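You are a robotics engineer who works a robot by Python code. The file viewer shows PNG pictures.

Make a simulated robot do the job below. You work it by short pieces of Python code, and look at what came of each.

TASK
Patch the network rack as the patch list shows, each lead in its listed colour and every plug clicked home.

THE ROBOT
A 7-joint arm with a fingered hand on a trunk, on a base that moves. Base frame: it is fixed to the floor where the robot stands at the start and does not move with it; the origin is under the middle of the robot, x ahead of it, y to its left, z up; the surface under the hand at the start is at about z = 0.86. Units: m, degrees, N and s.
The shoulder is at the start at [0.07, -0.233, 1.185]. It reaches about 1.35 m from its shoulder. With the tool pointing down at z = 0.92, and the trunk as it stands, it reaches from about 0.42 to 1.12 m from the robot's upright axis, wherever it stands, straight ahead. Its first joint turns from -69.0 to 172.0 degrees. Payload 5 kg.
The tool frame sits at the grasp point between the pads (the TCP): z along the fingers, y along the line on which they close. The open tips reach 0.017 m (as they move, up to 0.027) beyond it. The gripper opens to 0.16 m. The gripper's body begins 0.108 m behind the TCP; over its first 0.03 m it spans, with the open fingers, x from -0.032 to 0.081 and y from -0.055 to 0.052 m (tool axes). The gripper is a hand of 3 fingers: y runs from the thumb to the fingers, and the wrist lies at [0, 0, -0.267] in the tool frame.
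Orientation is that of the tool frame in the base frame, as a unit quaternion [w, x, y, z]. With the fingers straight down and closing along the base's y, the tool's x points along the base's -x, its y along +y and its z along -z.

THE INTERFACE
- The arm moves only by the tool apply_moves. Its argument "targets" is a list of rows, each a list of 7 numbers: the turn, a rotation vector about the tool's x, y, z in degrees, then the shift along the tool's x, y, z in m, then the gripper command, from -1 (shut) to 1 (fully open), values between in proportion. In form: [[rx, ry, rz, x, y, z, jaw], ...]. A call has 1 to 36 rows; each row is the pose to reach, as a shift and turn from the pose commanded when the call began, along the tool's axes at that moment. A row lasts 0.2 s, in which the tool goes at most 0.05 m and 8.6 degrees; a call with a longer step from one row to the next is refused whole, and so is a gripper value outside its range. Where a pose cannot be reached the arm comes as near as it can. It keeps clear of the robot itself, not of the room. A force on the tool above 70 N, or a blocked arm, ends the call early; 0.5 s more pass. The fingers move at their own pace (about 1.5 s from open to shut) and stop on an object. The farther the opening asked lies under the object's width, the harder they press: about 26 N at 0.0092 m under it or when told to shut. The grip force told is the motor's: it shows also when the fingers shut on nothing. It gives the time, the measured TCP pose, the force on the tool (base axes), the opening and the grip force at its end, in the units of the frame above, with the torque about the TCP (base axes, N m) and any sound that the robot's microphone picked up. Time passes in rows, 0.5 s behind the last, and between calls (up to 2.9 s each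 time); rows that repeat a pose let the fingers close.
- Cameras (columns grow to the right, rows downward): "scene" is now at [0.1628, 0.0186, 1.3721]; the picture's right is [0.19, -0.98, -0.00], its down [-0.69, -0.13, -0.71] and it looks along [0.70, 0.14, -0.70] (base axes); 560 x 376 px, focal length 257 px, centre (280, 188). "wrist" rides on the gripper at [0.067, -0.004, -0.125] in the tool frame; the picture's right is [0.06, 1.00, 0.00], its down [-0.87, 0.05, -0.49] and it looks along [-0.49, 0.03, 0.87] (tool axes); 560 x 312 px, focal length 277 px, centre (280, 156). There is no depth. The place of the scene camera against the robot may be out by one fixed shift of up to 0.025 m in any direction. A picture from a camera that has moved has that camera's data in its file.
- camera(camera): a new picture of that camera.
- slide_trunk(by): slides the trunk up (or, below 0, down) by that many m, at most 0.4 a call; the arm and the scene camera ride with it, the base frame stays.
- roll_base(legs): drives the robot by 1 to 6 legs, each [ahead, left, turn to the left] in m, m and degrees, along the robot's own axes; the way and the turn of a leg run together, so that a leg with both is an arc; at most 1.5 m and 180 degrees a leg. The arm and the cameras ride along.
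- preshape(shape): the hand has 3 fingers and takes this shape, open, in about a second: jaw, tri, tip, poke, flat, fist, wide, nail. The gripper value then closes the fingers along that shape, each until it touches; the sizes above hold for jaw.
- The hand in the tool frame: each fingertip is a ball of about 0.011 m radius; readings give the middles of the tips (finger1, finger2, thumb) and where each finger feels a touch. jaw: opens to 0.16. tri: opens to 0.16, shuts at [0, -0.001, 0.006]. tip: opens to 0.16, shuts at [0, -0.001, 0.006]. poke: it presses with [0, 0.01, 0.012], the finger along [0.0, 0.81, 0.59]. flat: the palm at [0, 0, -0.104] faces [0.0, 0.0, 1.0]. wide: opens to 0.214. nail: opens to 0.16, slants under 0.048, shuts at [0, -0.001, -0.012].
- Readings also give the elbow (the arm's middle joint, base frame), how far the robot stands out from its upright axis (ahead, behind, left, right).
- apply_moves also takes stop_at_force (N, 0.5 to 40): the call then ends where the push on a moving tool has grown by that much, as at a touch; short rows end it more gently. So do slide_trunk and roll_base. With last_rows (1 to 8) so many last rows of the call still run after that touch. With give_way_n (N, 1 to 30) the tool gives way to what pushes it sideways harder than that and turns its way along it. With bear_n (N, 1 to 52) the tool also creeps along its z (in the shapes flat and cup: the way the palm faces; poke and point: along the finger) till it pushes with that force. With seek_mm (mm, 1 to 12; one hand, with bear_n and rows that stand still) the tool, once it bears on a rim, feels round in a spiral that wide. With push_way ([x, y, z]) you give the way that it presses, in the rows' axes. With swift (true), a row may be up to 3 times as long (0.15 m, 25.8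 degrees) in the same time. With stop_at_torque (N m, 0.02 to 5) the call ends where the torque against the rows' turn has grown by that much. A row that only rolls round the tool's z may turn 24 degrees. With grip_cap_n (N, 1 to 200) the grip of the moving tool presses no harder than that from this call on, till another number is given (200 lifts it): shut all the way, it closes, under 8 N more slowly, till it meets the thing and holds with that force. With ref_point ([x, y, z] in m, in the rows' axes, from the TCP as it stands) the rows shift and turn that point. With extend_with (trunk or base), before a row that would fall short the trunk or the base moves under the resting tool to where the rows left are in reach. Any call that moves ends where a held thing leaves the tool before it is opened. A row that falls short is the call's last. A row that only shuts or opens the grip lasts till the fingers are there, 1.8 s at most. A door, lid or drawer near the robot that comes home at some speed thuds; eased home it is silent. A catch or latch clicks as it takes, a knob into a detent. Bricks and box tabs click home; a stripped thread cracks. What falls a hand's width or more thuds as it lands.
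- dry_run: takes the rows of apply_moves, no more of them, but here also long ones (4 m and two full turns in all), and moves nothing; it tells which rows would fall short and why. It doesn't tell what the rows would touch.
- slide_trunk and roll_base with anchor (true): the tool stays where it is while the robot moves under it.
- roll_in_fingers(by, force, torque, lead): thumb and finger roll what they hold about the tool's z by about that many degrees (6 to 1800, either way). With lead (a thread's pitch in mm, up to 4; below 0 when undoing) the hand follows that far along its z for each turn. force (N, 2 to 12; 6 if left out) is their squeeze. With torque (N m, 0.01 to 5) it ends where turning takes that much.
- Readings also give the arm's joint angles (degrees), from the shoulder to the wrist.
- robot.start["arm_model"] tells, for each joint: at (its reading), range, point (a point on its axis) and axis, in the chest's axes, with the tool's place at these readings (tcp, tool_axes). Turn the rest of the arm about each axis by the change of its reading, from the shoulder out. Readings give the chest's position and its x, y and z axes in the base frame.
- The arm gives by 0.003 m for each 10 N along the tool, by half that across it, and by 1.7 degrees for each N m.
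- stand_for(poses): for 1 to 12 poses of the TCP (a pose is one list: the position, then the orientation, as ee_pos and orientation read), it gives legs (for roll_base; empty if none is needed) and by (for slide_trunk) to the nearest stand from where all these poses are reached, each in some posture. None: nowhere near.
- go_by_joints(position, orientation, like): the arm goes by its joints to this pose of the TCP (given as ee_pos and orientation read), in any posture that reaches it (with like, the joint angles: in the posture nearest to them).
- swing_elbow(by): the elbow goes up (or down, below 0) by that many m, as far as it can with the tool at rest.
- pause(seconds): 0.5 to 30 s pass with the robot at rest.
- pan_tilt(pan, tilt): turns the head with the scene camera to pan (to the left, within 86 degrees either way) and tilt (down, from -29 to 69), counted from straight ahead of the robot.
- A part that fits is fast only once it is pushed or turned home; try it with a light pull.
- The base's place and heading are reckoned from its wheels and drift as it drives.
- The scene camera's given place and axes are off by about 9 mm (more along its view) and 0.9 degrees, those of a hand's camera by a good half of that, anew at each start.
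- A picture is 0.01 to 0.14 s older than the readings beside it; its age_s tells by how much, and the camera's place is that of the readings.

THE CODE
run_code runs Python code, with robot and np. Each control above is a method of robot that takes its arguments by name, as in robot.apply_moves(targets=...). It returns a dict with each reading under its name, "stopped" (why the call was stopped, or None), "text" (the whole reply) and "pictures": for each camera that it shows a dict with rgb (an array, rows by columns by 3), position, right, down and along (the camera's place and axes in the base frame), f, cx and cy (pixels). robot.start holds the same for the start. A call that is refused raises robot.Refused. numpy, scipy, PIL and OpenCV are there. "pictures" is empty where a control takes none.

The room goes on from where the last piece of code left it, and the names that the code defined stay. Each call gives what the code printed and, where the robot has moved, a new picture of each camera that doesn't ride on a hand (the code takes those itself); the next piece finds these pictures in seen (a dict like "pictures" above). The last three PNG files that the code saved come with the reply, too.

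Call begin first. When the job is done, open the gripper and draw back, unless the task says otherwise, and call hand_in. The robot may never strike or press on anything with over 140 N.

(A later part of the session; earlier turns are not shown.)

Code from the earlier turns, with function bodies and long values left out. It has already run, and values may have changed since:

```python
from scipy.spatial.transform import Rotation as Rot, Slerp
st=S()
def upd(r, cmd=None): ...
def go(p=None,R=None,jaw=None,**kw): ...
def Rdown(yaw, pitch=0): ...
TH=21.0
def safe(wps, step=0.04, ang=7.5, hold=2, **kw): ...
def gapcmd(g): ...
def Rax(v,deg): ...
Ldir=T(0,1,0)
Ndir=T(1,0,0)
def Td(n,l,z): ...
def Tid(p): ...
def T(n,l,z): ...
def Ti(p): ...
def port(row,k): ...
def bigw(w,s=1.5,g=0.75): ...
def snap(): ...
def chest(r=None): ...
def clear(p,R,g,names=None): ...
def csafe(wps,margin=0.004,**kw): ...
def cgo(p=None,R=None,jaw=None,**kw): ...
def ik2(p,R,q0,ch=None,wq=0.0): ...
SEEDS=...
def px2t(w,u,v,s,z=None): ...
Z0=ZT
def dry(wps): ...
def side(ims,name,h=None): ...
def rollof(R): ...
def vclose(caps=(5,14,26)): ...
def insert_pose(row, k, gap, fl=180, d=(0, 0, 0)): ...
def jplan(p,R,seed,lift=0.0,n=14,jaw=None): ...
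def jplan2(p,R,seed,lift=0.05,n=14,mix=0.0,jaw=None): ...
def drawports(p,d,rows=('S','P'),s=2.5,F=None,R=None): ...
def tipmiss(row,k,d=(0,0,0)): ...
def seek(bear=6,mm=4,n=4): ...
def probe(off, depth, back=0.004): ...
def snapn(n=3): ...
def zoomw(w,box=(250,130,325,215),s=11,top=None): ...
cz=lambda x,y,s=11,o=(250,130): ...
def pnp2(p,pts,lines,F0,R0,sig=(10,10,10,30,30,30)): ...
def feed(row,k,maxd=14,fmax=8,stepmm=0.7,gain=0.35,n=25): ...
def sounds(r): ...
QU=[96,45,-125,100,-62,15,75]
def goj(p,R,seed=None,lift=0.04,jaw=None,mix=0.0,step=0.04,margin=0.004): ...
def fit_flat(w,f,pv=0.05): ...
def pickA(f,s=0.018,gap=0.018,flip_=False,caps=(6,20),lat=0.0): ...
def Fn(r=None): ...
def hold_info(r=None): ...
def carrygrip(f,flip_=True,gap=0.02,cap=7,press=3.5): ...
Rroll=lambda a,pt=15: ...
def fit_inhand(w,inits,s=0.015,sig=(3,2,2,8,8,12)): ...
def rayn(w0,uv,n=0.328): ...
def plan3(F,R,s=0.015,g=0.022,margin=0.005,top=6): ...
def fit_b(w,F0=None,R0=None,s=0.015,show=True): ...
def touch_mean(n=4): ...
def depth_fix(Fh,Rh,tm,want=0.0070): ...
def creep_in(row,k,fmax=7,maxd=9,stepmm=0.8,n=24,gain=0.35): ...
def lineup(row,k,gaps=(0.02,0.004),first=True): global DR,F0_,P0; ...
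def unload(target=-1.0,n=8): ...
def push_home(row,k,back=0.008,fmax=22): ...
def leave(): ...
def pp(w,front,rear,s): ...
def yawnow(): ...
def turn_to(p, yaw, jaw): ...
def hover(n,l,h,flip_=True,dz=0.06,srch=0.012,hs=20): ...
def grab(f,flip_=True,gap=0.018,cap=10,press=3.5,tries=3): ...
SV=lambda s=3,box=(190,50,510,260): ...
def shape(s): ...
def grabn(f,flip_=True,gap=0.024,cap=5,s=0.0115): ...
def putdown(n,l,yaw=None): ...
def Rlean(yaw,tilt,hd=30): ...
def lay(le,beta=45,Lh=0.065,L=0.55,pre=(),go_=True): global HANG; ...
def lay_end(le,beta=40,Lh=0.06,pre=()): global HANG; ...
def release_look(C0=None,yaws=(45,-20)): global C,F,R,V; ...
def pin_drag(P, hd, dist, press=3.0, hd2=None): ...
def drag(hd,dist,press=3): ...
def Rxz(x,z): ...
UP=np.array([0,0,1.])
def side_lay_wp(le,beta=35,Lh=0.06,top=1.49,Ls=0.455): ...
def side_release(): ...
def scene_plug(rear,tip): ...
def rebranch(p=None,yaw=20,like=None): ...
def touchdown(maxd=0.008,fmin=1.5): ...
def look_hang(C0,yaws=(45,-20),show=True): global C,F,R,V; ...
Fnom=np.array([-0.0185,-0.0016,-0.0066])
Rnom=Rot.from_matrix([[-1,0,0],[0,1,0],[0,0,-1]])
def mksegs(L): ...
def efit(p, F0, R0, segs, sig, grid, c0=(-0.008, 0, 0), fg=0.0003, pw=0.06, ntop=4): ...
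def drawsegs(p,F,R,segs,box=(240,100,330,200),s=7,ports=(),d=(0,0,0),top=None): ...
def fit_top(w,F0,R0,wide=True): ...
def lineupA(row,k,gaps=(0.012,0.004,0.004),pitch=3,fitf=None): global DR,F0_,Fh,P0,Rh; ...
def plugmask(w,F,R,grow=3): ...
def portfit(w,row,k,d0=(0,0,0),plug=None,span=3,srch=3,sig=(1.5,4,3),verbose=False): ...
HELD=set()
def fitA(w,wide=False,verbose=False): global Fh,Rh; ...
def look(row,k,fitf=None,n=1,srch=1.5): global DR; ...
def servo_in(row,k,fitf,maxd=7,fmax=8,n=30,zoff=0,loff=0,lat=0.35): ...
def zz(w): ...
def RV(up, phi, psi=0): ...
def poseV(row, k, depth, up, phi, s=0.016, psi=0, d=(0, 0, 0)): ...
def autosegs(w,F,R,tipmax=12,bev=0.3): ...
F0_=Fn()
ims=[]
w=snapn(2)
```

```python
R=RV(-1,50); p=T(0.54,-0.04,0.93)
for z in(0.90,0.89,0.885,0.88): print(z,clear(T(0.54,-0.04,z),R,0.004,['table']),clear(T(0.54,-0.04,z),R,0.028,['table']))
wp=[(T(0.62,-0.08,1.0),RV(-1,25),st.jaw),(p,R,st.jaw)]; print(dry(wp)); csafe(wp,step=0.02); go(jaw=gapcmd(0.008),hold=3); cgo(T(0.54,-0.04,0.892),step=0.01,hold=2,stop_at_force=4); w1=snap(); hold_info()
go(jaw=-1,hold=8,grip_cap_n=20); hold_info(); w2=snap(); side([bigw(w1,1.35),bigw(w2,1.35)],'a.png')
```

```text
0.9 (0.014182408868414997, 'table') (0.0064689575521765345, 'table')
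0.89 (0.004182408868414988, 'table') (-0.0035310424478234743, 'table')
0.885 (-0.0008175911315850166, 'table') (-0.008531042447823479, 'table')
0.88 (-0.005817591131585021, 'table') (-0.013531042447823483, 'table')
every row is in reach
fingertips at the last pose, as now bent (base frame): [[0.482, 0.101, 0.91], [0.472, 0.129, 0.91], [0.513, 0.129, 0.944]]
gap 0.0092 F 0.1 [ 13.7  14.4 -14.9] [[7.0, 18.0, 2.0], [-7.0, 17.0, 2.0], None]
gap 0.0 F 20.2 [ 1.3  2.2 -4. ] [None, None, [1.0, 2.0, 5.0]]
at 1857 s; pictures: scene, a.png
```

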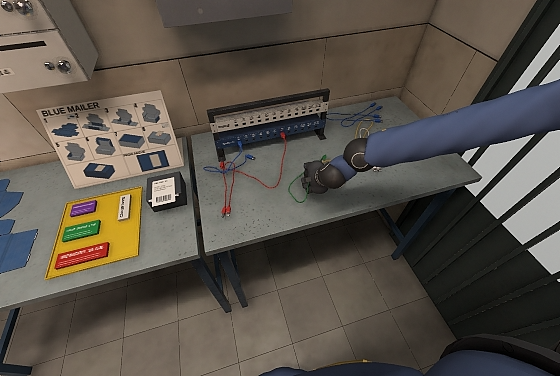

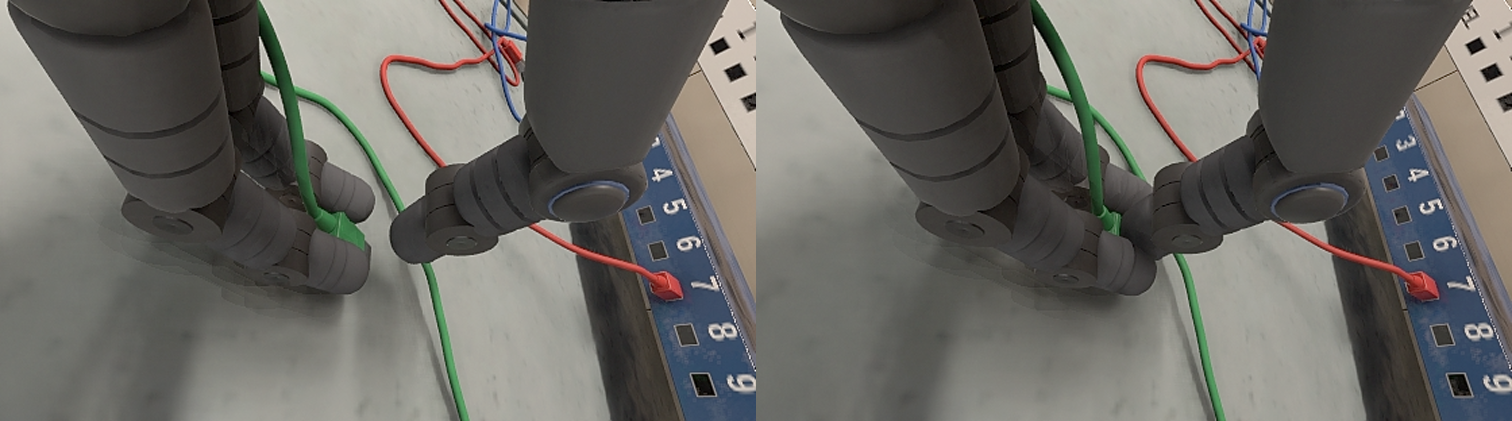

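```python
go(jaw=gapcmd(0.012),hold=4); hold_info(); w1=snap(); go(st.p+Td(-0.03,0,0.004),step=0.008,hold=2); hold_info(); w2=snap(); go(st.p+Td(-0.02,-0.02,0.03),step=0.01,hold=2); hold_info(); w3=snap()
side([zoomw(x,(150,40,400,270),2,230) for x in(w1,w2,w3)],'a.png')
```

```text
gap 0.0124 F 0.0 [ 17.7  17.1 -17.6] [[7.0, 18.0, 5.0], [-7.0, 20.0, 3.0], None]
gap 0.0123 F 0.1 [ 17.3  17.2 -17.6] [[7.0, 19.0, 5.0], [-8.0, 20.0, 3.0], None]
gap 0.0114 F 0.2 [ 16.   16.4 -17.6] [[7.0, 17.0, 5.0], [-7.0, 19.0, 4.0], None]
at 1862 s; pictures: scene, a.png
```

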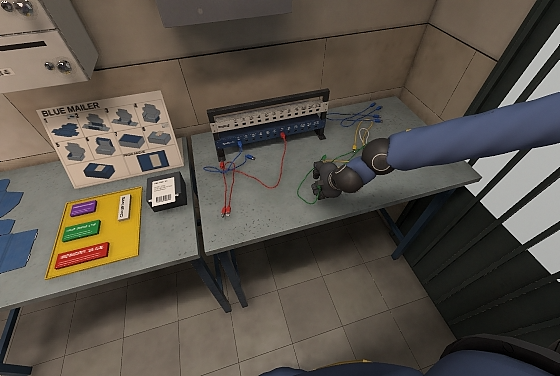

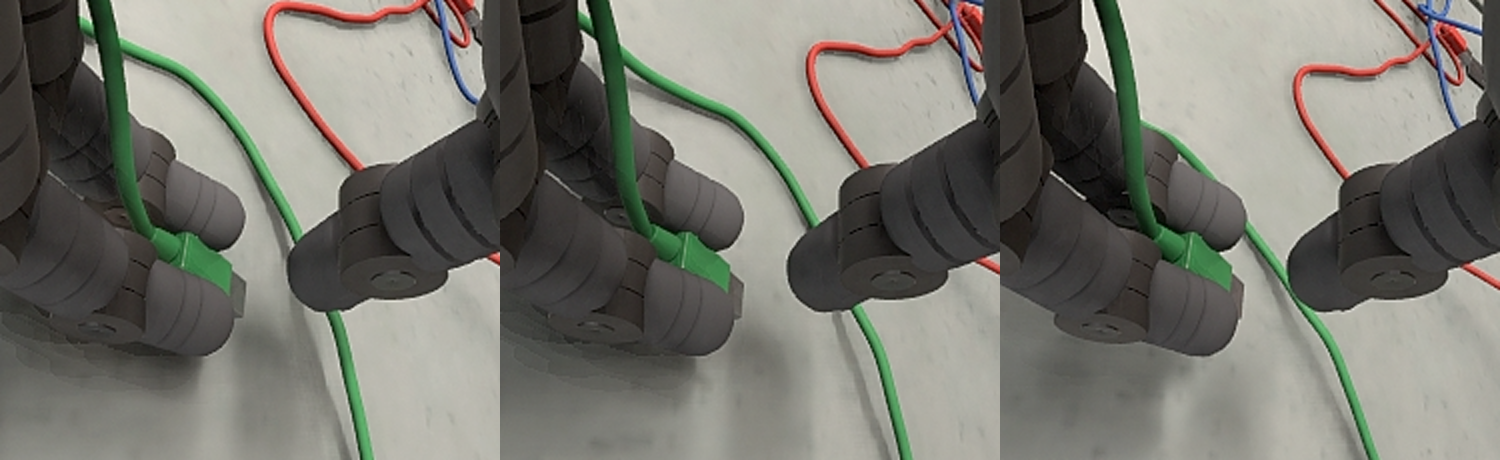

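```python
wp=[(T(0.52,-0.05,0.93),RV(-1,90),gapcmd(0.03))]; print(dry(wp)); csafe(wp,step=0.02); go(T(0.52,-0.05,0.905),jaw=gapcmd(0.07),hold=4,stop_at_force=4); hold_info(); w1=snap()
if any(st.r.get('touch') or []):
    j=st.jaw; r=upd(robot.apply_moves(targets=[[0,0,0,0,0,-0.05,j],[0,0,0,0,0,0,j]]*3+[[0,0,0,0,0,0,j]],swift=True),(st.p,st.R)); hold_info(); print(sounds(r))
w2=snap(); side([bigw(w1,1.35),bigw(w2,1.35)],'a.png')
```

```text
every row is in reach
fingertips at the last pose, as now bent (base frame): [[0.466, 0.085, 0.923], [0.456, 0.113, 0.923], [0.493, 0.111, 0.925]]
gap 0.0693 F 0.2 [ 43.6  44.2 -46.7] [[6.0, 46.0, 4.0], [-8.0, 46.0, 3.0], None]
gap 0.0707 F 0.0 [ 45.4  46.5 -46.7] [[6.0, 48.0, 4.0], [-8.0, 47.0, 3.0], None]
[]
at 1870 s; pictures: scene, a.png
```

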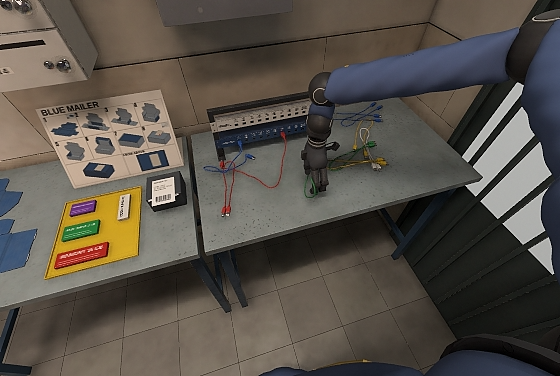

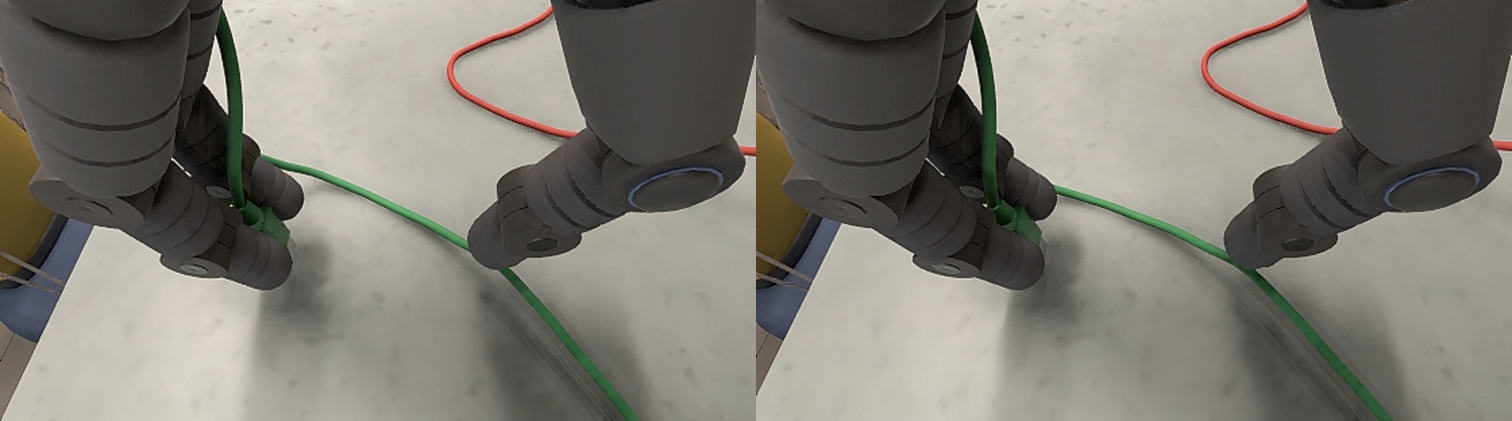

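```python
go(T(0.52,-0.05,0.897),hold=1,stop_at_force=4); shape('poke'); print(st.r['fingertips'],st.r.get('touch'),sounds(st.r)); w1=snap()
go(st.p+Td(0.0,-0.03,0.06),step=0.015,hold=2); w2=snap(); side([bigw(w1,1.35),bigw(w2,1.35)],'a.png')
```

```text
[[0.0153, 0.0223, -0.02], [-0.0142, 0.0252, -0.0192], [0.0008, 0.0314, -0.0166]] None []
at 1874 s; pictures: scene, a.png
```

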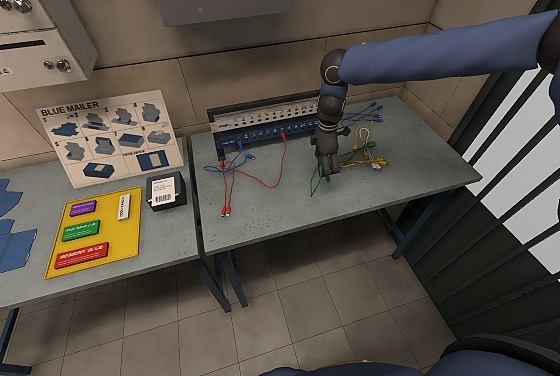

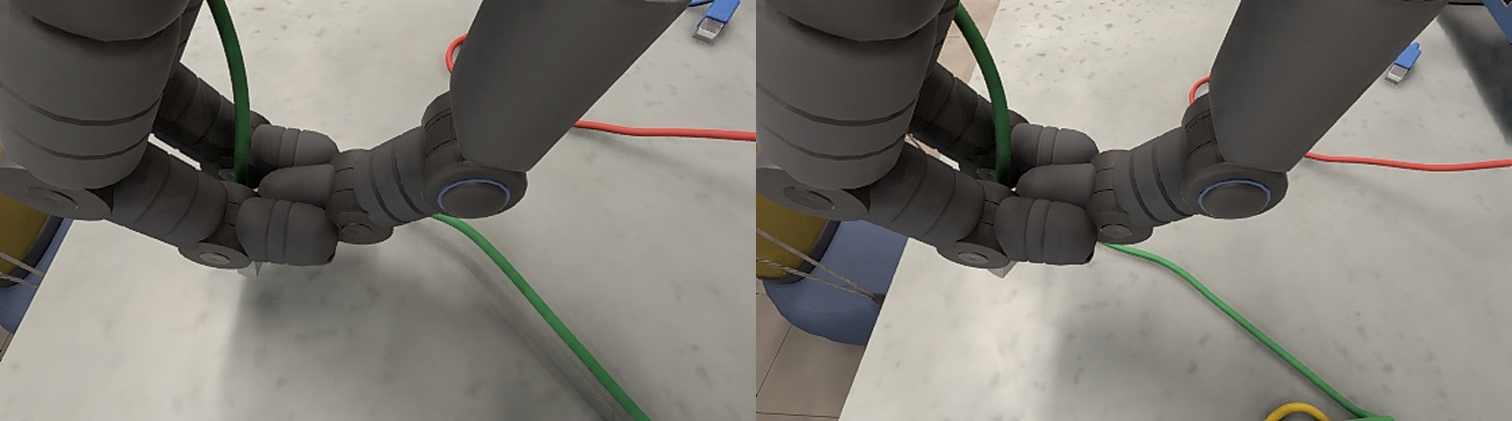

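```python
go(T(0.54,-0.06,0.905),step=0.015,hold=1,stop_at_force=4); shape('jaw'); hold_info(); w1=snap()
go(st.p+Td(0.0,-0.03,0.06),step=0.015,hold=2); w2=snap(); side([bigw(w1,1.35),bigw(w2,1.35)],'a.png'); side([SV()],'b.png')
```

```text
gap 0.159 F 0.0 [ 85.9  86.  -87.7] [[6.0, 89.0, -4.0], [-8.0, 92.0, -3.0], None]
at 1881 s; pictures: scene, a.png, b.png
```

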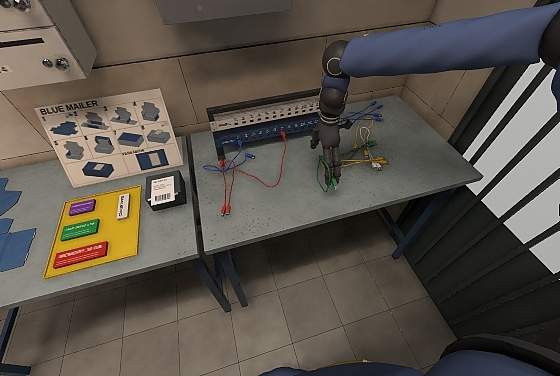

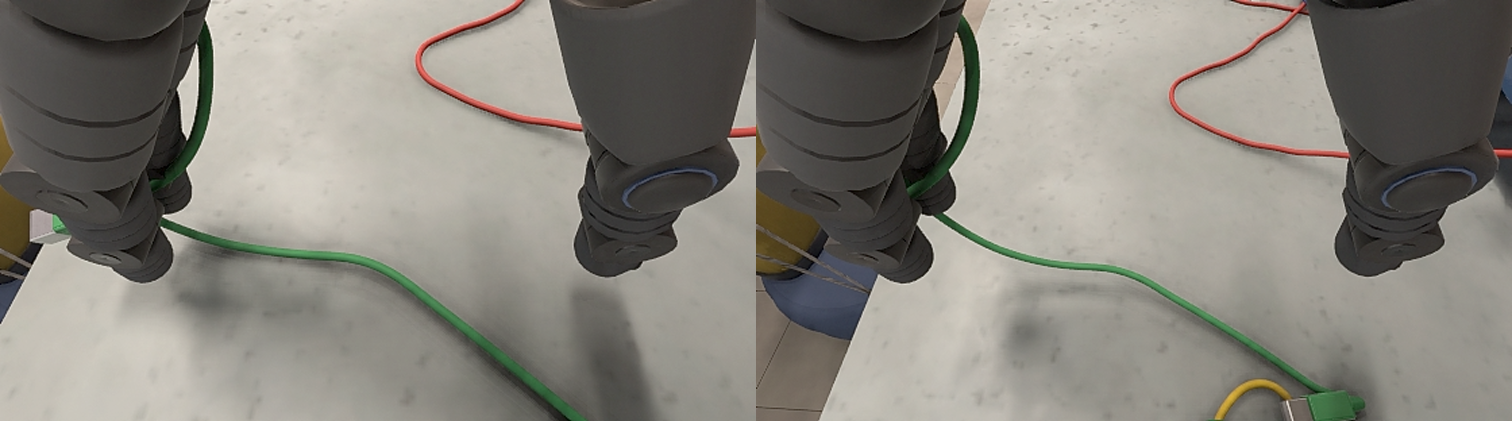

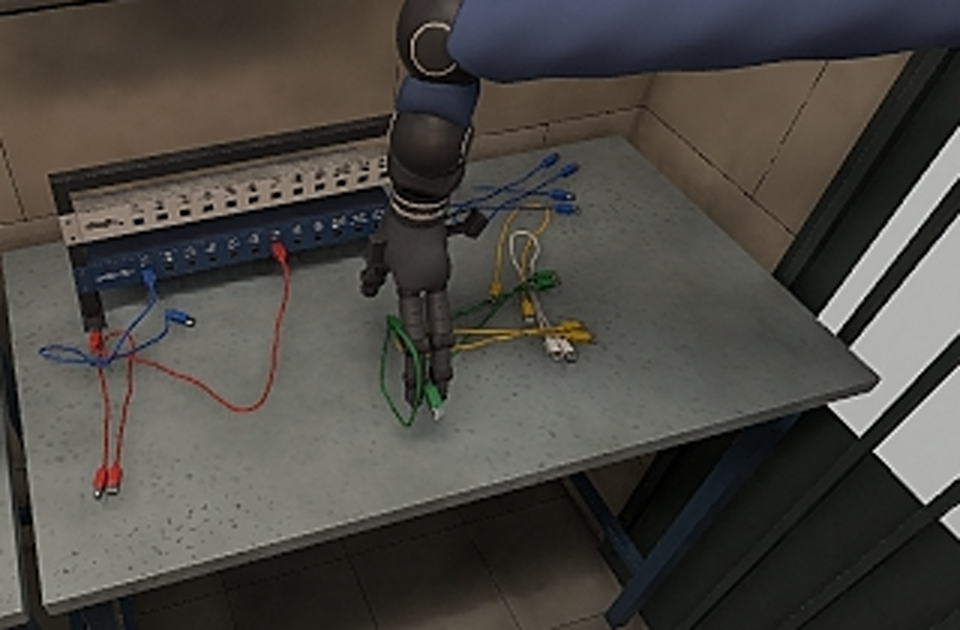

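```python
go(T(0.56,-0.06,0.925),step=0.015,hold=1,stop_at_force=4); ims=[]
for s in('tri','fist','flat','jaw'):
    shape(s); print(s,(np.array(st.r['fingertips'])*1000).round(1).tolist(),st.r.get('touch'),sounds(st.r)); ims.append(bigw(snap(),1.35))
side(ims[:2],'a.png'); side(ims[2:],'b.png')
```

```text
tri [[14.4, 90.6, 7.2], [-15.4, 90.7, 6.2], [-0.1, -91.8, 4.5]] [[0.0071, 0.0912, -0.0011], [-0.0078, 0.0926, -0.0018], None] []
fist [[15.5, -38.3, -27.1], [-14.8, -36.5, -26.8], [-0.1, 8.4, -7.0]] None []
flat [[14.9, -25.6, -0.6], [-14.4, -25.5, 0.0], [0.1, -0.9, 14.1]] None []
jaw [[15.3, -25.9, -5.6], [-15.0, -24.3, -4.7], [-0.2, 2.2, 9.4]] None []
at 1891 s; pictures: scene, a.png, b.png
```

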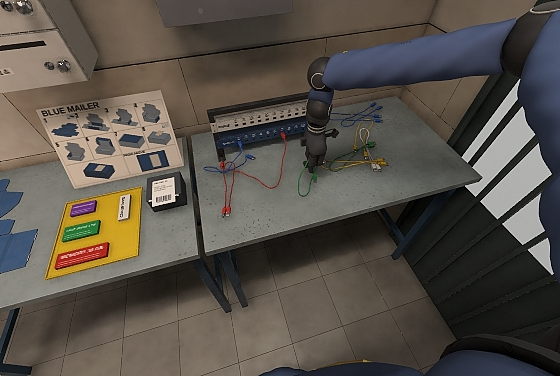

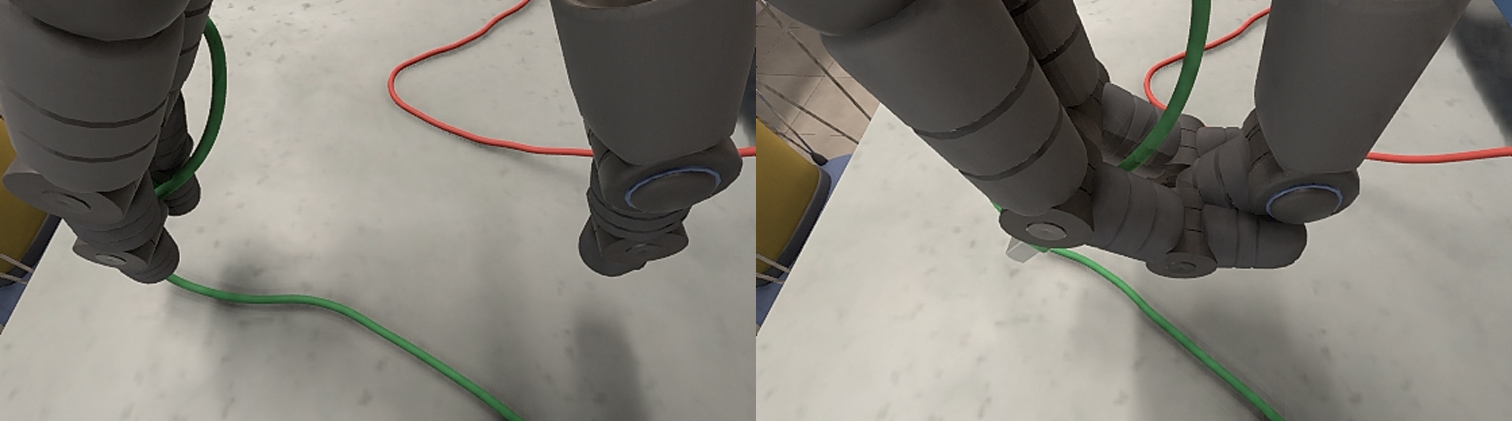

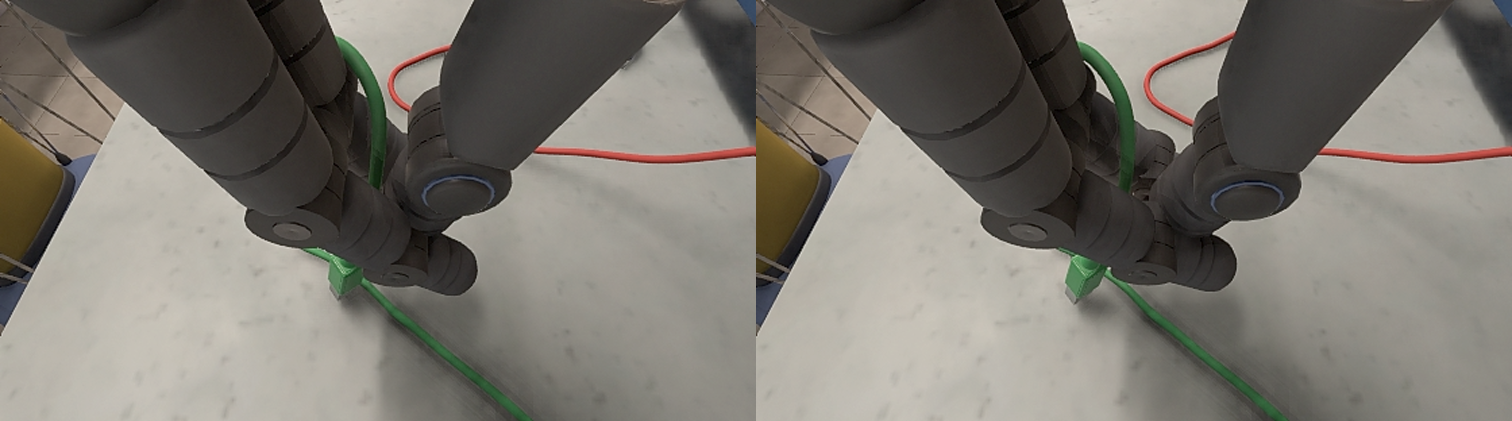

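```python
def ft(): return (np.array(st.r['fingertips'])*1000).round(1).tolist()
print(st.r['text'][:600])
r=go(jaw=1,hold=10,grip_cap_n=200); print(ft(),r['finger_gap'],r['gripper_force'],r['stopped']); side([bigw(snap(),1.35)],'a.png')
```

```text
clock: 1890.0
ee_pos: [0.5165, 0.1084, 0.9267]
orientation: [-0.003, 0.823, -0.568, 0.0]
force: [0.4, 0.8, -0.5]
moment: [-0.01, 0.02, -0.01]
finger_gap: 0.0
gripper_force: 0.1
shape: jaw
fingertips: [[0.0153, -0.0259, -0.0056], [-0.015, -0.0243, -0.0047], [-0.0002, 0.0022, 0.0094]]
joint angles: [87.3, 46.3, -109.2, 94.4, -68.7, -4.0, -41.2]
elbow: [0.3457, -0.2517, 1.4455]
trunk travel left (down, up): [-0.869, 0.071]
robot x, y, heading: [-0.3274, 0.1408, 21.7]
stands out: [0.846, 0.28, 0.28, 0.717]
chest position: [-0.3196, 0.1362, 1.4771]
chest axes: [[0.929, 0.37, -0.0047], [-0.37, 0.929
[[15.3, -25.9, -5.6], [-15.0, -24.3, -4.7], [-0.2, 2.2, 9.4]] 0.0 0.0 None
at 1896 s; pictures: scene, a.png
```

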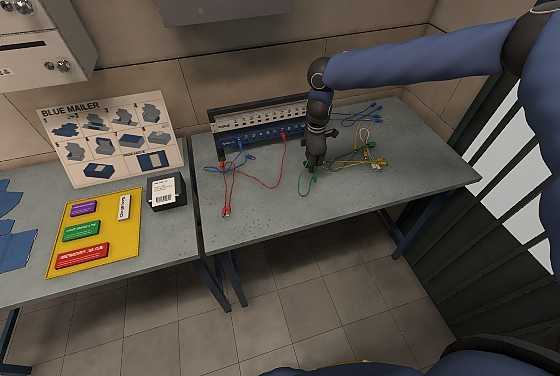

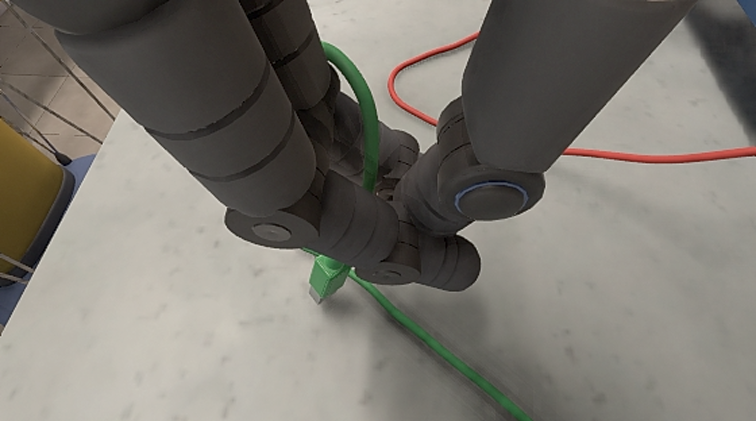

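```python
for s in('wide','poke','wide','nail','fist','wide'):
    shape(s); print(s,ft(),st.r['finger_gap'],st.r['stopped'])
    if st.r['finger_gap']>0.1: break
side([bigw(snap(),1.35)],'a.png')
```

```text
wide [[15.4, -24.9, -6.6], [-14.9, -24.2, -5.9], [0.0, 7.4, 6.0]] 0.0 None
poke [[15.3, -1.7, -32.6], [-14.9, -1.0, -33.0], [-0.4, 37.7, -14.7]] 0.0 None
wide [[14.8, -7.9, -19.1], [-15.1, -6.6, -19.3], [-0.2, 27.0, -4.0]] 0.008 None
nail [[14.6, -17.1, -14.5], [-14.9, -15.5, -14.4], [-0.3, 13.9, 5.3]] 0.0724 None
fist [[14.6, -41.2, -29.5], [-15.1, -43.0, -30.9], [0.0, 7.1, -6.1]] 0.0 None
wide [[15.6, -32.3, -15.5], [-15.2, -32.8, -16.3], [0.1, 1.6, 6.2]] 0.0695 None
at 1907 s; pictures: scene, a.png
```

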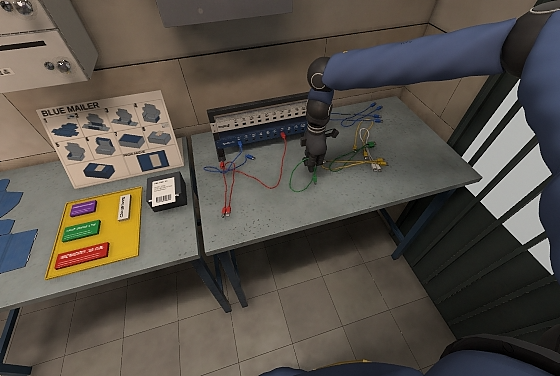

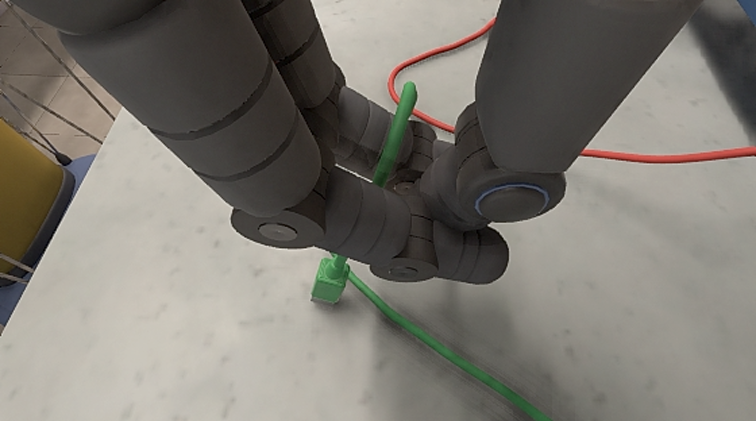

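```python
shape('poke'); print(ft())
for i in range(2):
    r=upd(robot.pause(seconds=2),(st.p,st.R)); print('pause',ft())
for j in(1,-1,1):
    r=go(jaw=j,hold=8); print(j,ft(),r['gripper_force'],r.get('touch'))
side([bigw(snap(),1.35)],'a.png')
```

```text
[[15.0, -4.8, -35.1], [-15.2, -5.1, -36.5], [0.0, 35.1, -12.8]]
pause [[15.0, 8.3, -42.3], [-14.7, 6.7, -42.0], [0.1, 49.0, -22.9]]
pause [[14.6, 8.1, -41.1], [-14.7, 6.7, -42.0], [-0.7, 47.9, -23.0]]
1 [[14.6, 8.1, -41.1], [-14.7, 6.7, -42.0], [-0.7, 47.9, -23.0]] 0.1 None
-1 [[14.6, 8.1, -41.1], [-14.8, 6.3, -40.9], [-0.7, 47.9, -23.0]] 0.1 None
1 [[14.6, 8.1, -41.1], [-14.8, 6.3, -40.9], [-0.7, 47.9, -23.0]] 0.0 None
at 1931 s; pictures: scene, a.png
```

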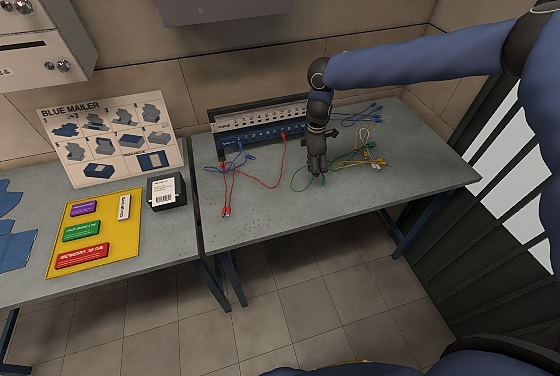

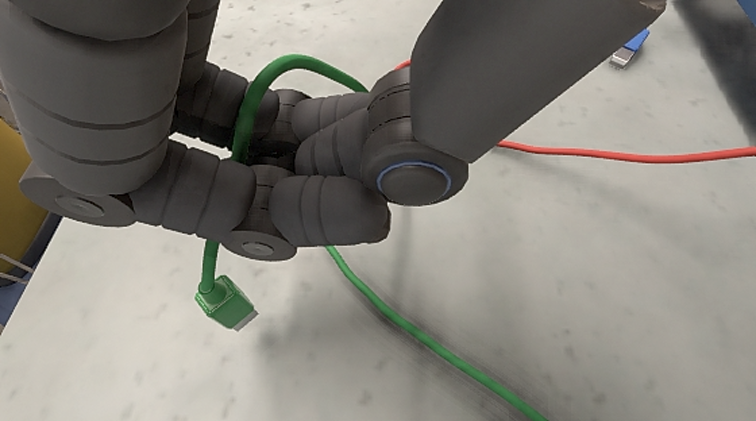

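```python
def free_(): return st.r['fingertips'][0][1]-st.r['fingertips'][2][1]>0.03
for s in('flat','wide','tip','nail','flat'):
    shape(s); print(s,ft())
    for i in range(2):
        if free_(): break
        r=upd(robot.pause(seconds=5),(st.p,st.R)); print('   pause',ft())
    if free_(): break
side([bigw(snap(),2)],'a.png')
```

```text
flat [[15.6, -17.8, 5.2], [-15.6, -19.1, 4.9], [0.1, 4.4, 12.8]]
   pause [[14.9, -12.3, 8.3], [-14.4, -4.9, 12.1], [0.1, 8.9, 11.7]]
   pause [[14.9, -12.3, 8.3], [-14.4, -4.9, 12.1], [0.1, 8.9, 11.7]]
wide [[14.7, 110.3, -6.7], [-14.5, 109.9, -4.9], [0.5, -111.3, -6.1]]
at 1943 s; pictures: scene, a.png
```

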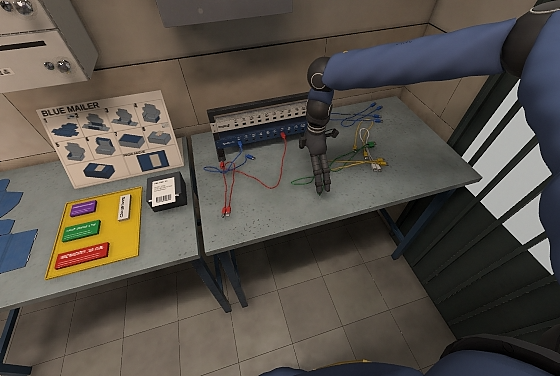

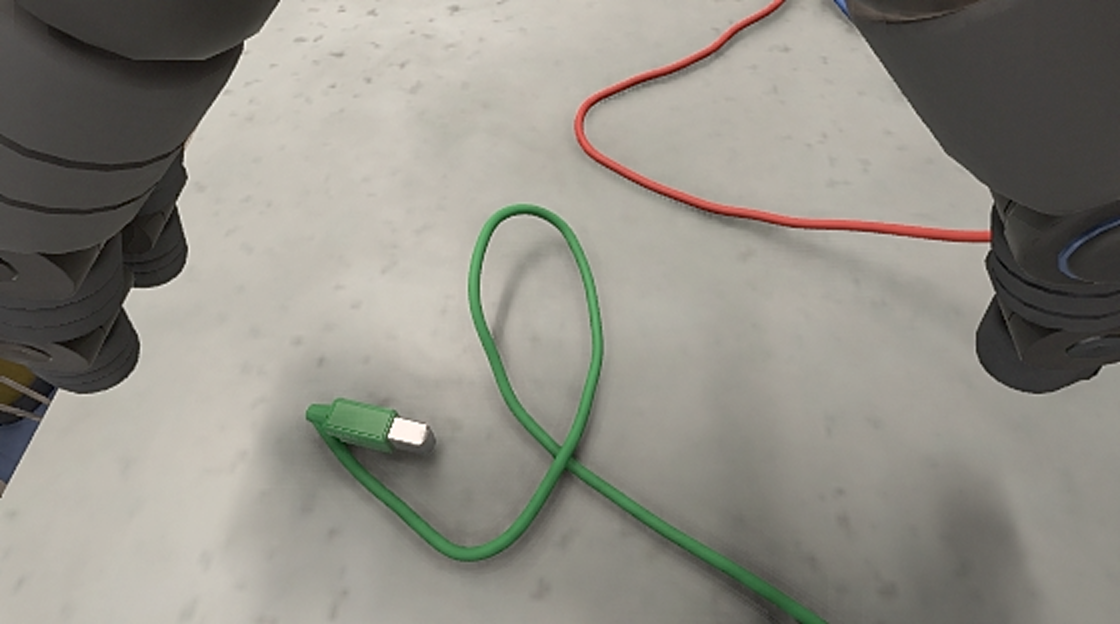

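```python
go(st.p+[0,0,0.07]); shape('nail'); go(jaw=gapcmd(0.05),hold=4,grip_cap_n=10); print(ft())
RB=Rax(UP,-4)*Rot.from_matrix(np.stack([-Ndir,UP,Ldir],1))
for k in(10,12):
    p=port('P',k)-Ndir*0.026; sols=[]
    for s in list(SEEDS)+[[67,54,-105,110,26,-40,-135],[67,54,-105,110,26,-40,45],[60,90,-90,100,0,60,0],[60,90,-60,90,60,60,0],[40,80,-60,70,-40,70,100]]:
        q,e,pts=ik2(p,RB,np.array(s,float))
        if e<0.002 and not any(np.abs(q-x).max()<10 for x in sols): sols.append(q); print(k,q.round(),Ti(np.array(pts[3])).round(2))
    print(clear(p,RB,0.006))
safe(turn_to(T(0.53,-0.08,1.04),20,gapcmd(0.07)),hold=3); w=snap(); side([bigw(w,2)],'a.png')
```

```text
[[15.9, 35.8, -10.7], [-15.2, 34.6, -9.8], [-0.1, -36.8, -10.2]]
10 [ 62.  33. -87.  21.   0.  97.  63.] [ 0.29 -0.24  1.24]
(-0.021183002792377267, 'panel')
(0.00011800040363780552, 'panel')
at 1953 s; pictures: scene, a.png
```

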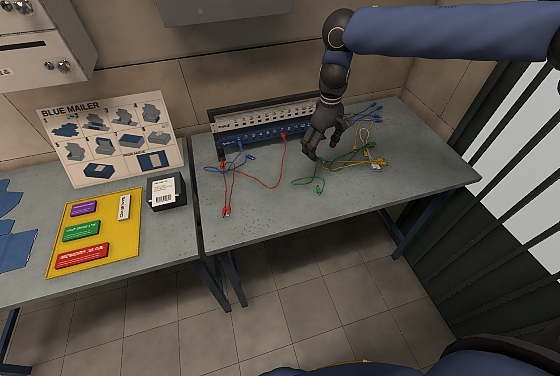

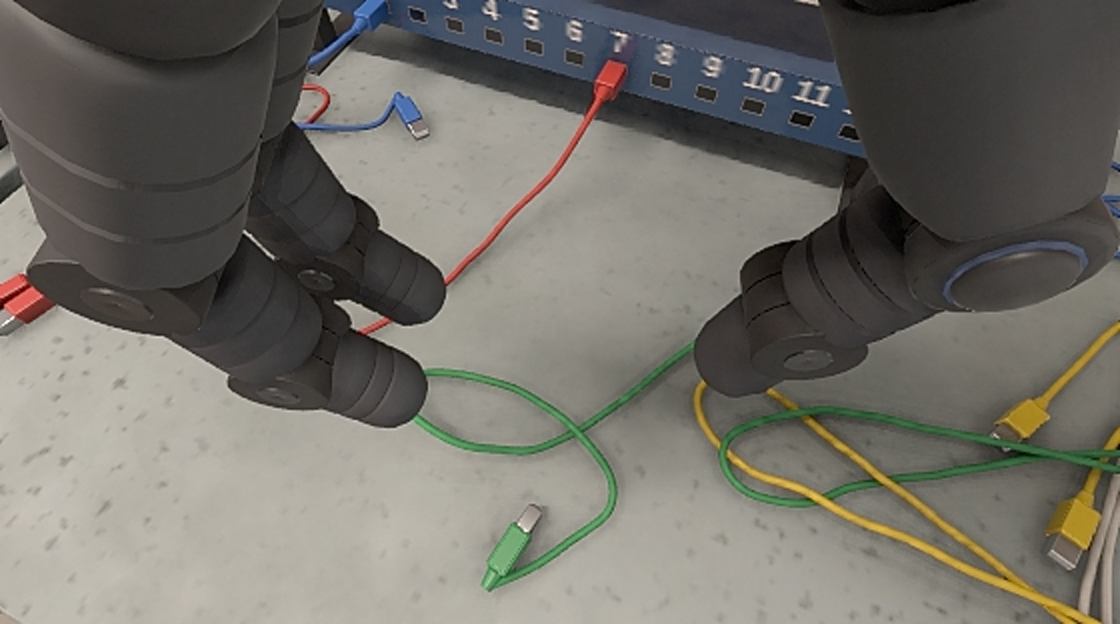

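```python
def RP(phi=4,psi=0,rho=27):
    # pinch grip: finger1 on top, thumb below, finger2 free on the right, camera up left
    return Rax(UP,psi)*Rax(Ldir,phi)*Rax(Ndir,rho)*RV(1,0)
R=RP(); print([Tid(R.apply(v)).round(2) for v in np.eye(3)], Tid(R.apply([0.015,0.0265,0])).round(4))
cp,cR=chest(); tests=[('B12',port('P',12)-Ndir*0.026,RB,[62,33,-87,41,0,97,63]),('A10',port('P',10)-Ndir*0.026,Rdown(TH,3),QU),('VP12',port('P',12)-Ndir*0.02,R,[46,53,-75,94,36,-30,80]),('VS2',port('S',2)-Ndir*0.02,R,[46,31,-90,84,54,-39,75]),('VS12',port('S',12)-Ndir*0.02,R,[37,48,-75,85,40,-24,80]),('VP1',port('P',1)-Ndir*0.02,R,[46,32,-84,92,53,-44,70]),
 ('t1',T(0.42,0.25,0.87),Rdown(TH),QU),('t2',T(0.45,-0.35,0.87),Rdown(TH),QU),('t3',T(0.8,-0.52,0.87),Rdown(TH),QU)]
print(Ti(cp))
for dn,dl,dz in((0,0,-0.1),(0.1,0,-0.1),(0.1,0,0),(0.15,0.05,-0.05),(0.1,-0.05,-0.1)):
    print(dn,dl,dz)
    for nm,p,R_,s in tests:
        q,e,pts=ik2(p,R_,np.array(s,float),(cp+Td(dn,dl,dz),cR)); print('   ',nm,'%.3f'%e,q.round(),Ti(np.array(pts[3])).round(2))
```

```text
[array([0.03, 0.89, 0.45]), array([ 0.06, -0.45,  0.89]), array([ 1.  ,  0.  , -0.07])] [0.0021 0.0013 0.0303]
[-0.2143  0.2592  1.4786]
0 0 -0.1
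    B12 0.000 [ 67.  41. -88.  31.   1.  96.  69.] [ 0.27 -0.31  1.2 ]
    A10 0.000 [ 104.   32. -123.   66.  -69.   19.   35.] [ 0.34 -0.24  1.48]
    VP12 0.000 [ 32.  57. -54.  99.  24. -28.  85.] [ 0.06 -0.42  1.11]
    VS2 0.000 [ 36.  31. -68.  93.  47. -36.  62.] [ 0.17 -0.23  0.98]
    VS12 0.000 [ 29.  53. -56.  92.  29. -22.  83.] [ 0.06 -0.4   1.07]
    VP1 0.000 [ 38.  30. -65.  99.  47. -43.  56.] [ 0.19 -0.21  0.99]
    t1 0.000 [  97.   21. -119.  111.  -63.   -3.   89.] [ 0.39 -0.13  1.42]
    t2 0.000 [  94.   71. -113.   96.  -70.   -1.   25.] [ 0.07 -0.49  1.38]
    t3 0.050 [  83.   31. -147.   12.  -47.   52.   12.] [ 0.34 -0.23  1.28]
0.1 0 -0.1
    B12 0.000 [ 63.  57. -87.  58.   4.  84.  69.] [ 0.26 -0.42  1.22]
    A10 0.000 [ 108.   42. -123.   86.  -69.   13.   44.] [ 0.38 -0.32  1.5 ]
    VP12 0.000 [ 25.  64. -54. 110.  33. -31.  82.] [ 0.1  -0.46  1.14]
    VS2 0.000 [ 25.  32. -61. 105.  52. -35.  49.] [ 0.18 -0.23  0.94]
    VS12 0.000 [ 19.  59. -53. 104.  36. -24.  79.] [ 0.09 -0.43  1.09]
    VP1 0.000 [ 26.  28. -57. 111.  54. -41.  40.] [ 0.2  -0.2   0.93]
    t1 0.000 [  97.   20. -120.  123.  -63.   -9.  100.] [ 0.49 -0.12  1.42]
    t2 0.000 [  88.   81. -106.  108.  -72.   -6.   27.] [ 0.08 -0.52  1.36]
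    t3 0.000 [  86.   35. -145.   20.  -58.   50.    3.] [ 0.43 -0.27  1.31]
0.1 0 0
    B12 0.000 [ 58.  50. -86.  47.  -1.  89.  59.] [ 0.29 -0.37  1.27]
    A10 0.000 [  98.   42. -117.   83.  -66.    6.   42.] [ 0.4  -0.32  1.52]
    VP12 0.000 [ 24.  60. -61. 102.  39. -24.  81.] [ 0.11 -0.43  1.2 ]
    VS2 0.000 [ 23.  30. -65.  95.  53. -27.  55.] [ 0.17 -0.22  1.02]
    VS12 0.000 [ 19.  53. -58.  93.  40. -17.  80.] [ 0.1  -0.4   1.14]
    VP1 0.000 [ 22.  27. -58. 103.  52. -32.  45.] [ 0.17 -0.19  1.01]
    t1 0.000 [  85.   20. -119.  116.  -64.  -17.   94.] [ 0.49 -0.13  1.42]
    t2 0.000 [ 69.  78. -97. 102. -64. -10.  23.] [ 0.1  -0.51  1.42]
    t3 0.007 [  76.   32. -147.   12.  -45.   54.   12.] [ 0.42 -0.25  1.33]
0.15 0.05 -0.05
    B12 0.000 [ 57.  59. -86.  56.  16.  88.  75.] [ 0.28 -0.38  1.25]
    A10 0.000 [ 104.   49. -120.   91.  -68.    7.   42.] [ 0.39 -0.32  1.51]
    VP12 0.000 [ 18.  68. -55. 109.  39. -24.  84.] [ 0.1  -0.43  1.21]
    VS2 0.000 [ 16.  35. -57. 107.  51. -28.  50.] [ 0.16 -0.22  0.98]
    VS12 0.000 [ 12.  61. -52. 102.  40. -18.  82.] [ 0.1  -0.4   1.14]
    VP1 0.000 [ 18.  33. -54. 114.  52. -35.  42.] [ 0.18 -0.2   0.97]
    t1 0.000 [  90.   25. -121.  127.  -65.  -18.   99.] [ 0.53 -0.12  1.41]
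    t2 0.000 [ 64.  86. -88. 106. -67.  -8.  19.] [ 0.08 -0.48  1.4 ]
    t3 0.000 [  82.   39. -139.   20.  -57.   46.   -1.] [ 0.45 -0.25  1.34]
0.1 -0.05 -0.1
    B12 0.000 [ 61.  55. -76.  61. -33.  78.  39.] [ 0.27 -0.46  1.21]
    A10 0.000 [ 108.   39. -122.   87.  -68.   13.   49.] [ 0.4  -0.34  1.5 ]
    VP12 0.000 [ 28.  61. -59. 112.  37. -34.  78.] [ 0.12 -0.49  1.12]
    VS2 0.000 [ 19.  23. -52. 104.  49. -31.  40.] [ 0.15 -0.21  0.89]
    VS12 0.000 [ 22.  56. -56. 105.  39. -27.  75.] [ 0.11 -0.46  1.07]
    VP1 0.000 [ 27.  23. -59. 109.  57. -41.  34.] [ 0.22 -0.2   0.91]
    t1 0.000 [  97.   14. -119.  120.  -63.   -7.  103.] [ 0.51 -0.12  1.43]
    t2 0.000 [  90.   79. -110.  112.  -72.   -7.   33.] [ 0.11 -0.56  1.36]
    t3 0.000 [  87.   39. -124.   28.  -69.   30.   -3.] [ 0.41 -0.34  1.33]
at 1953 s; pictures: none, as the robot has not moved
```

```python
upd(robot.slide_trunk(by=-0.1,anchor=True),(st.p,st.R)); safe(turn_to(T(0.62,-0.14,0.98),45,gapcmd(0.06)),hold=3); w=snap(); side([bigw(w,2)],'a.png')
```

```text
at 1957 s; pictures: scene, a.png
```

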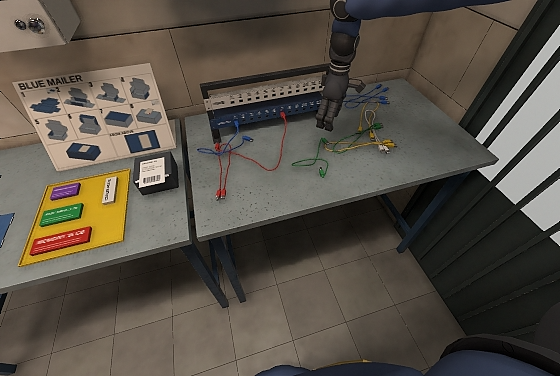

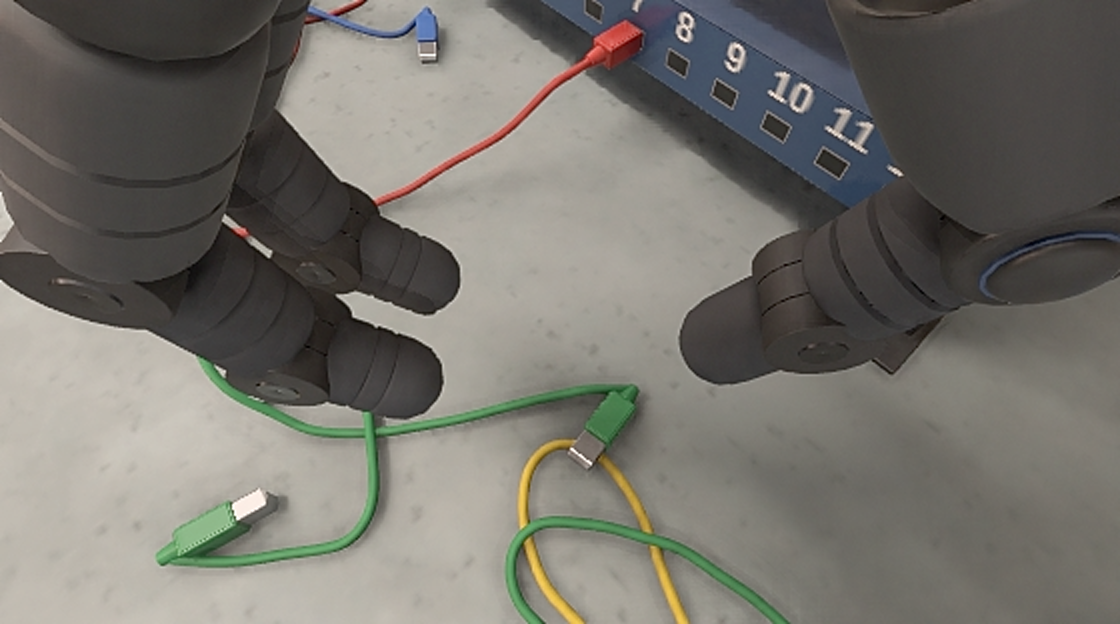

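```python
print(px2t(w,520,404,2,Z0+0.003), pp(w,(598,431),(622,398),2), pp(w,(234,513),(178,546),2))
```

```text
[ 0.6183 -0.111   0.863 ] (np.float64(0.6358), np.float64(-0.1453), np.float64(-168.5)) (np.float64(0.4974), np.float64(-0.0688), np.float64(-7.8))
at 1957 s; pictures: none, as the robot has not moved
```

```python
shape('jaw'); go(jaw=gapcmd(0.02),hold=2); pin_drag((0.6183,-0.111),95,0.05); go(st.p+[0,0,0.07],hold=1); shape('nail'); safe(turn_to(T(0.62,-0.10,0.97),170,gapcmd(0.06)),hold=3); w=snap(); side([bigw(w,2)],'a.png'); print(st.r['joint angles'])
```

```text
pin z 0.8821 [-0.8 -1.1  4.2]
gap 0.007 F 0.1 [ 14.2  15.4 -16.6] []
None [0.  0.4 1.6] [ 0.6143 -0.0463  0.8818]
[106.0, 43.2, -123.8, 89.9, -67.1, 11.2, -123.4]
at 1980 s; pictures: scene, a.png
```

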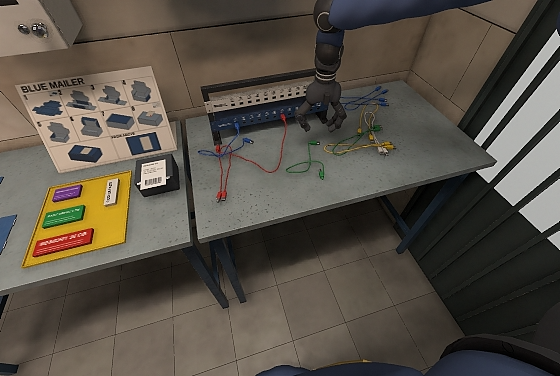

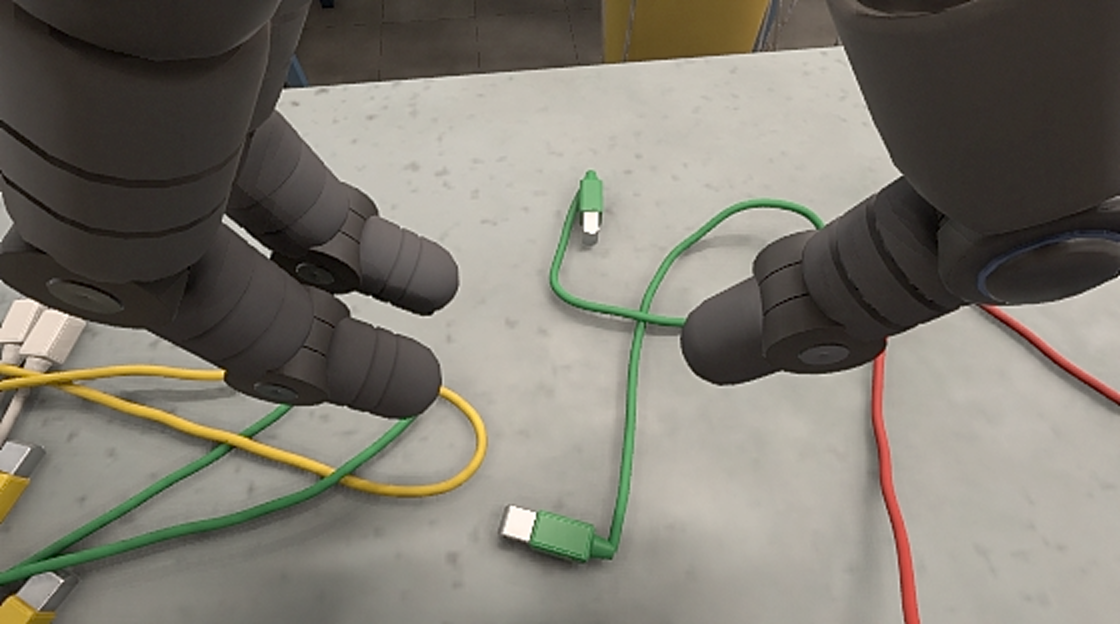

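```python
n_,l_,h_=pp(w,(535,528),(592,540),2); print(n_,l_,h_)
w,f=hover(n_,l_,h_,flip_=False,dz=0.05); print(f,st.r['joint angles']); side([bigw(w,1.5)],'b.png')
if f[4]==0: w=grabn(f,flip_=False,gap=0.022,cap=5,s=0.018); Fh,Rh=Fnom.copy(),Rnom; fitA(w,True,True)
```

```text
0.6508 -0.1157 -108.0
flat (0.6518, -0.115, -110.7, 1002.3, 0) side (0.6522, -0.1142, -109.7, 891.5, 90)
(0.6518, -0.115, -110.7, 1002.3, 0) [95.3, 43.0, -112.6, 80.7, -71.6, 6.6, 147.1]
corr [ 0.8 -0.   0. ] (0.6524, -0.1151, -110.9, 1143.5, 0)
down z 0.8577 [0.4 0.4 3.8]
gap 0.0222 F 0.2 [ 20.9  22.3 -23. ] [None, [-15.0, 17.0, -1.0], [0.0, -23.0, -2.0]]
gap 0.0083 F 5.6 [ 13.   13.9 -16.5] [[14.0, 5.0, -10.0], [-14.0, 8.0, -9.0], [-1.0, -9.0, -12.0]]
0.8594 [[0.0149, 0.013, -0.0123], [-0.015, 0.0139, -0.0124], [-0.0004, -0.0165, -0.013]]
gap 0.0079 F 4.6 [ 13.   13.9 -16.5] [[13.0, 5.0, -8.0], [-14.0, 5.0, -12.0], [-1.0, -7.0, -13.0]]
top fit 9.44 [-18.   -1.9  -6.8] [-7.5  0.7 -0.3]
at 2005 s; pictures: scene, b.png, a.png
```

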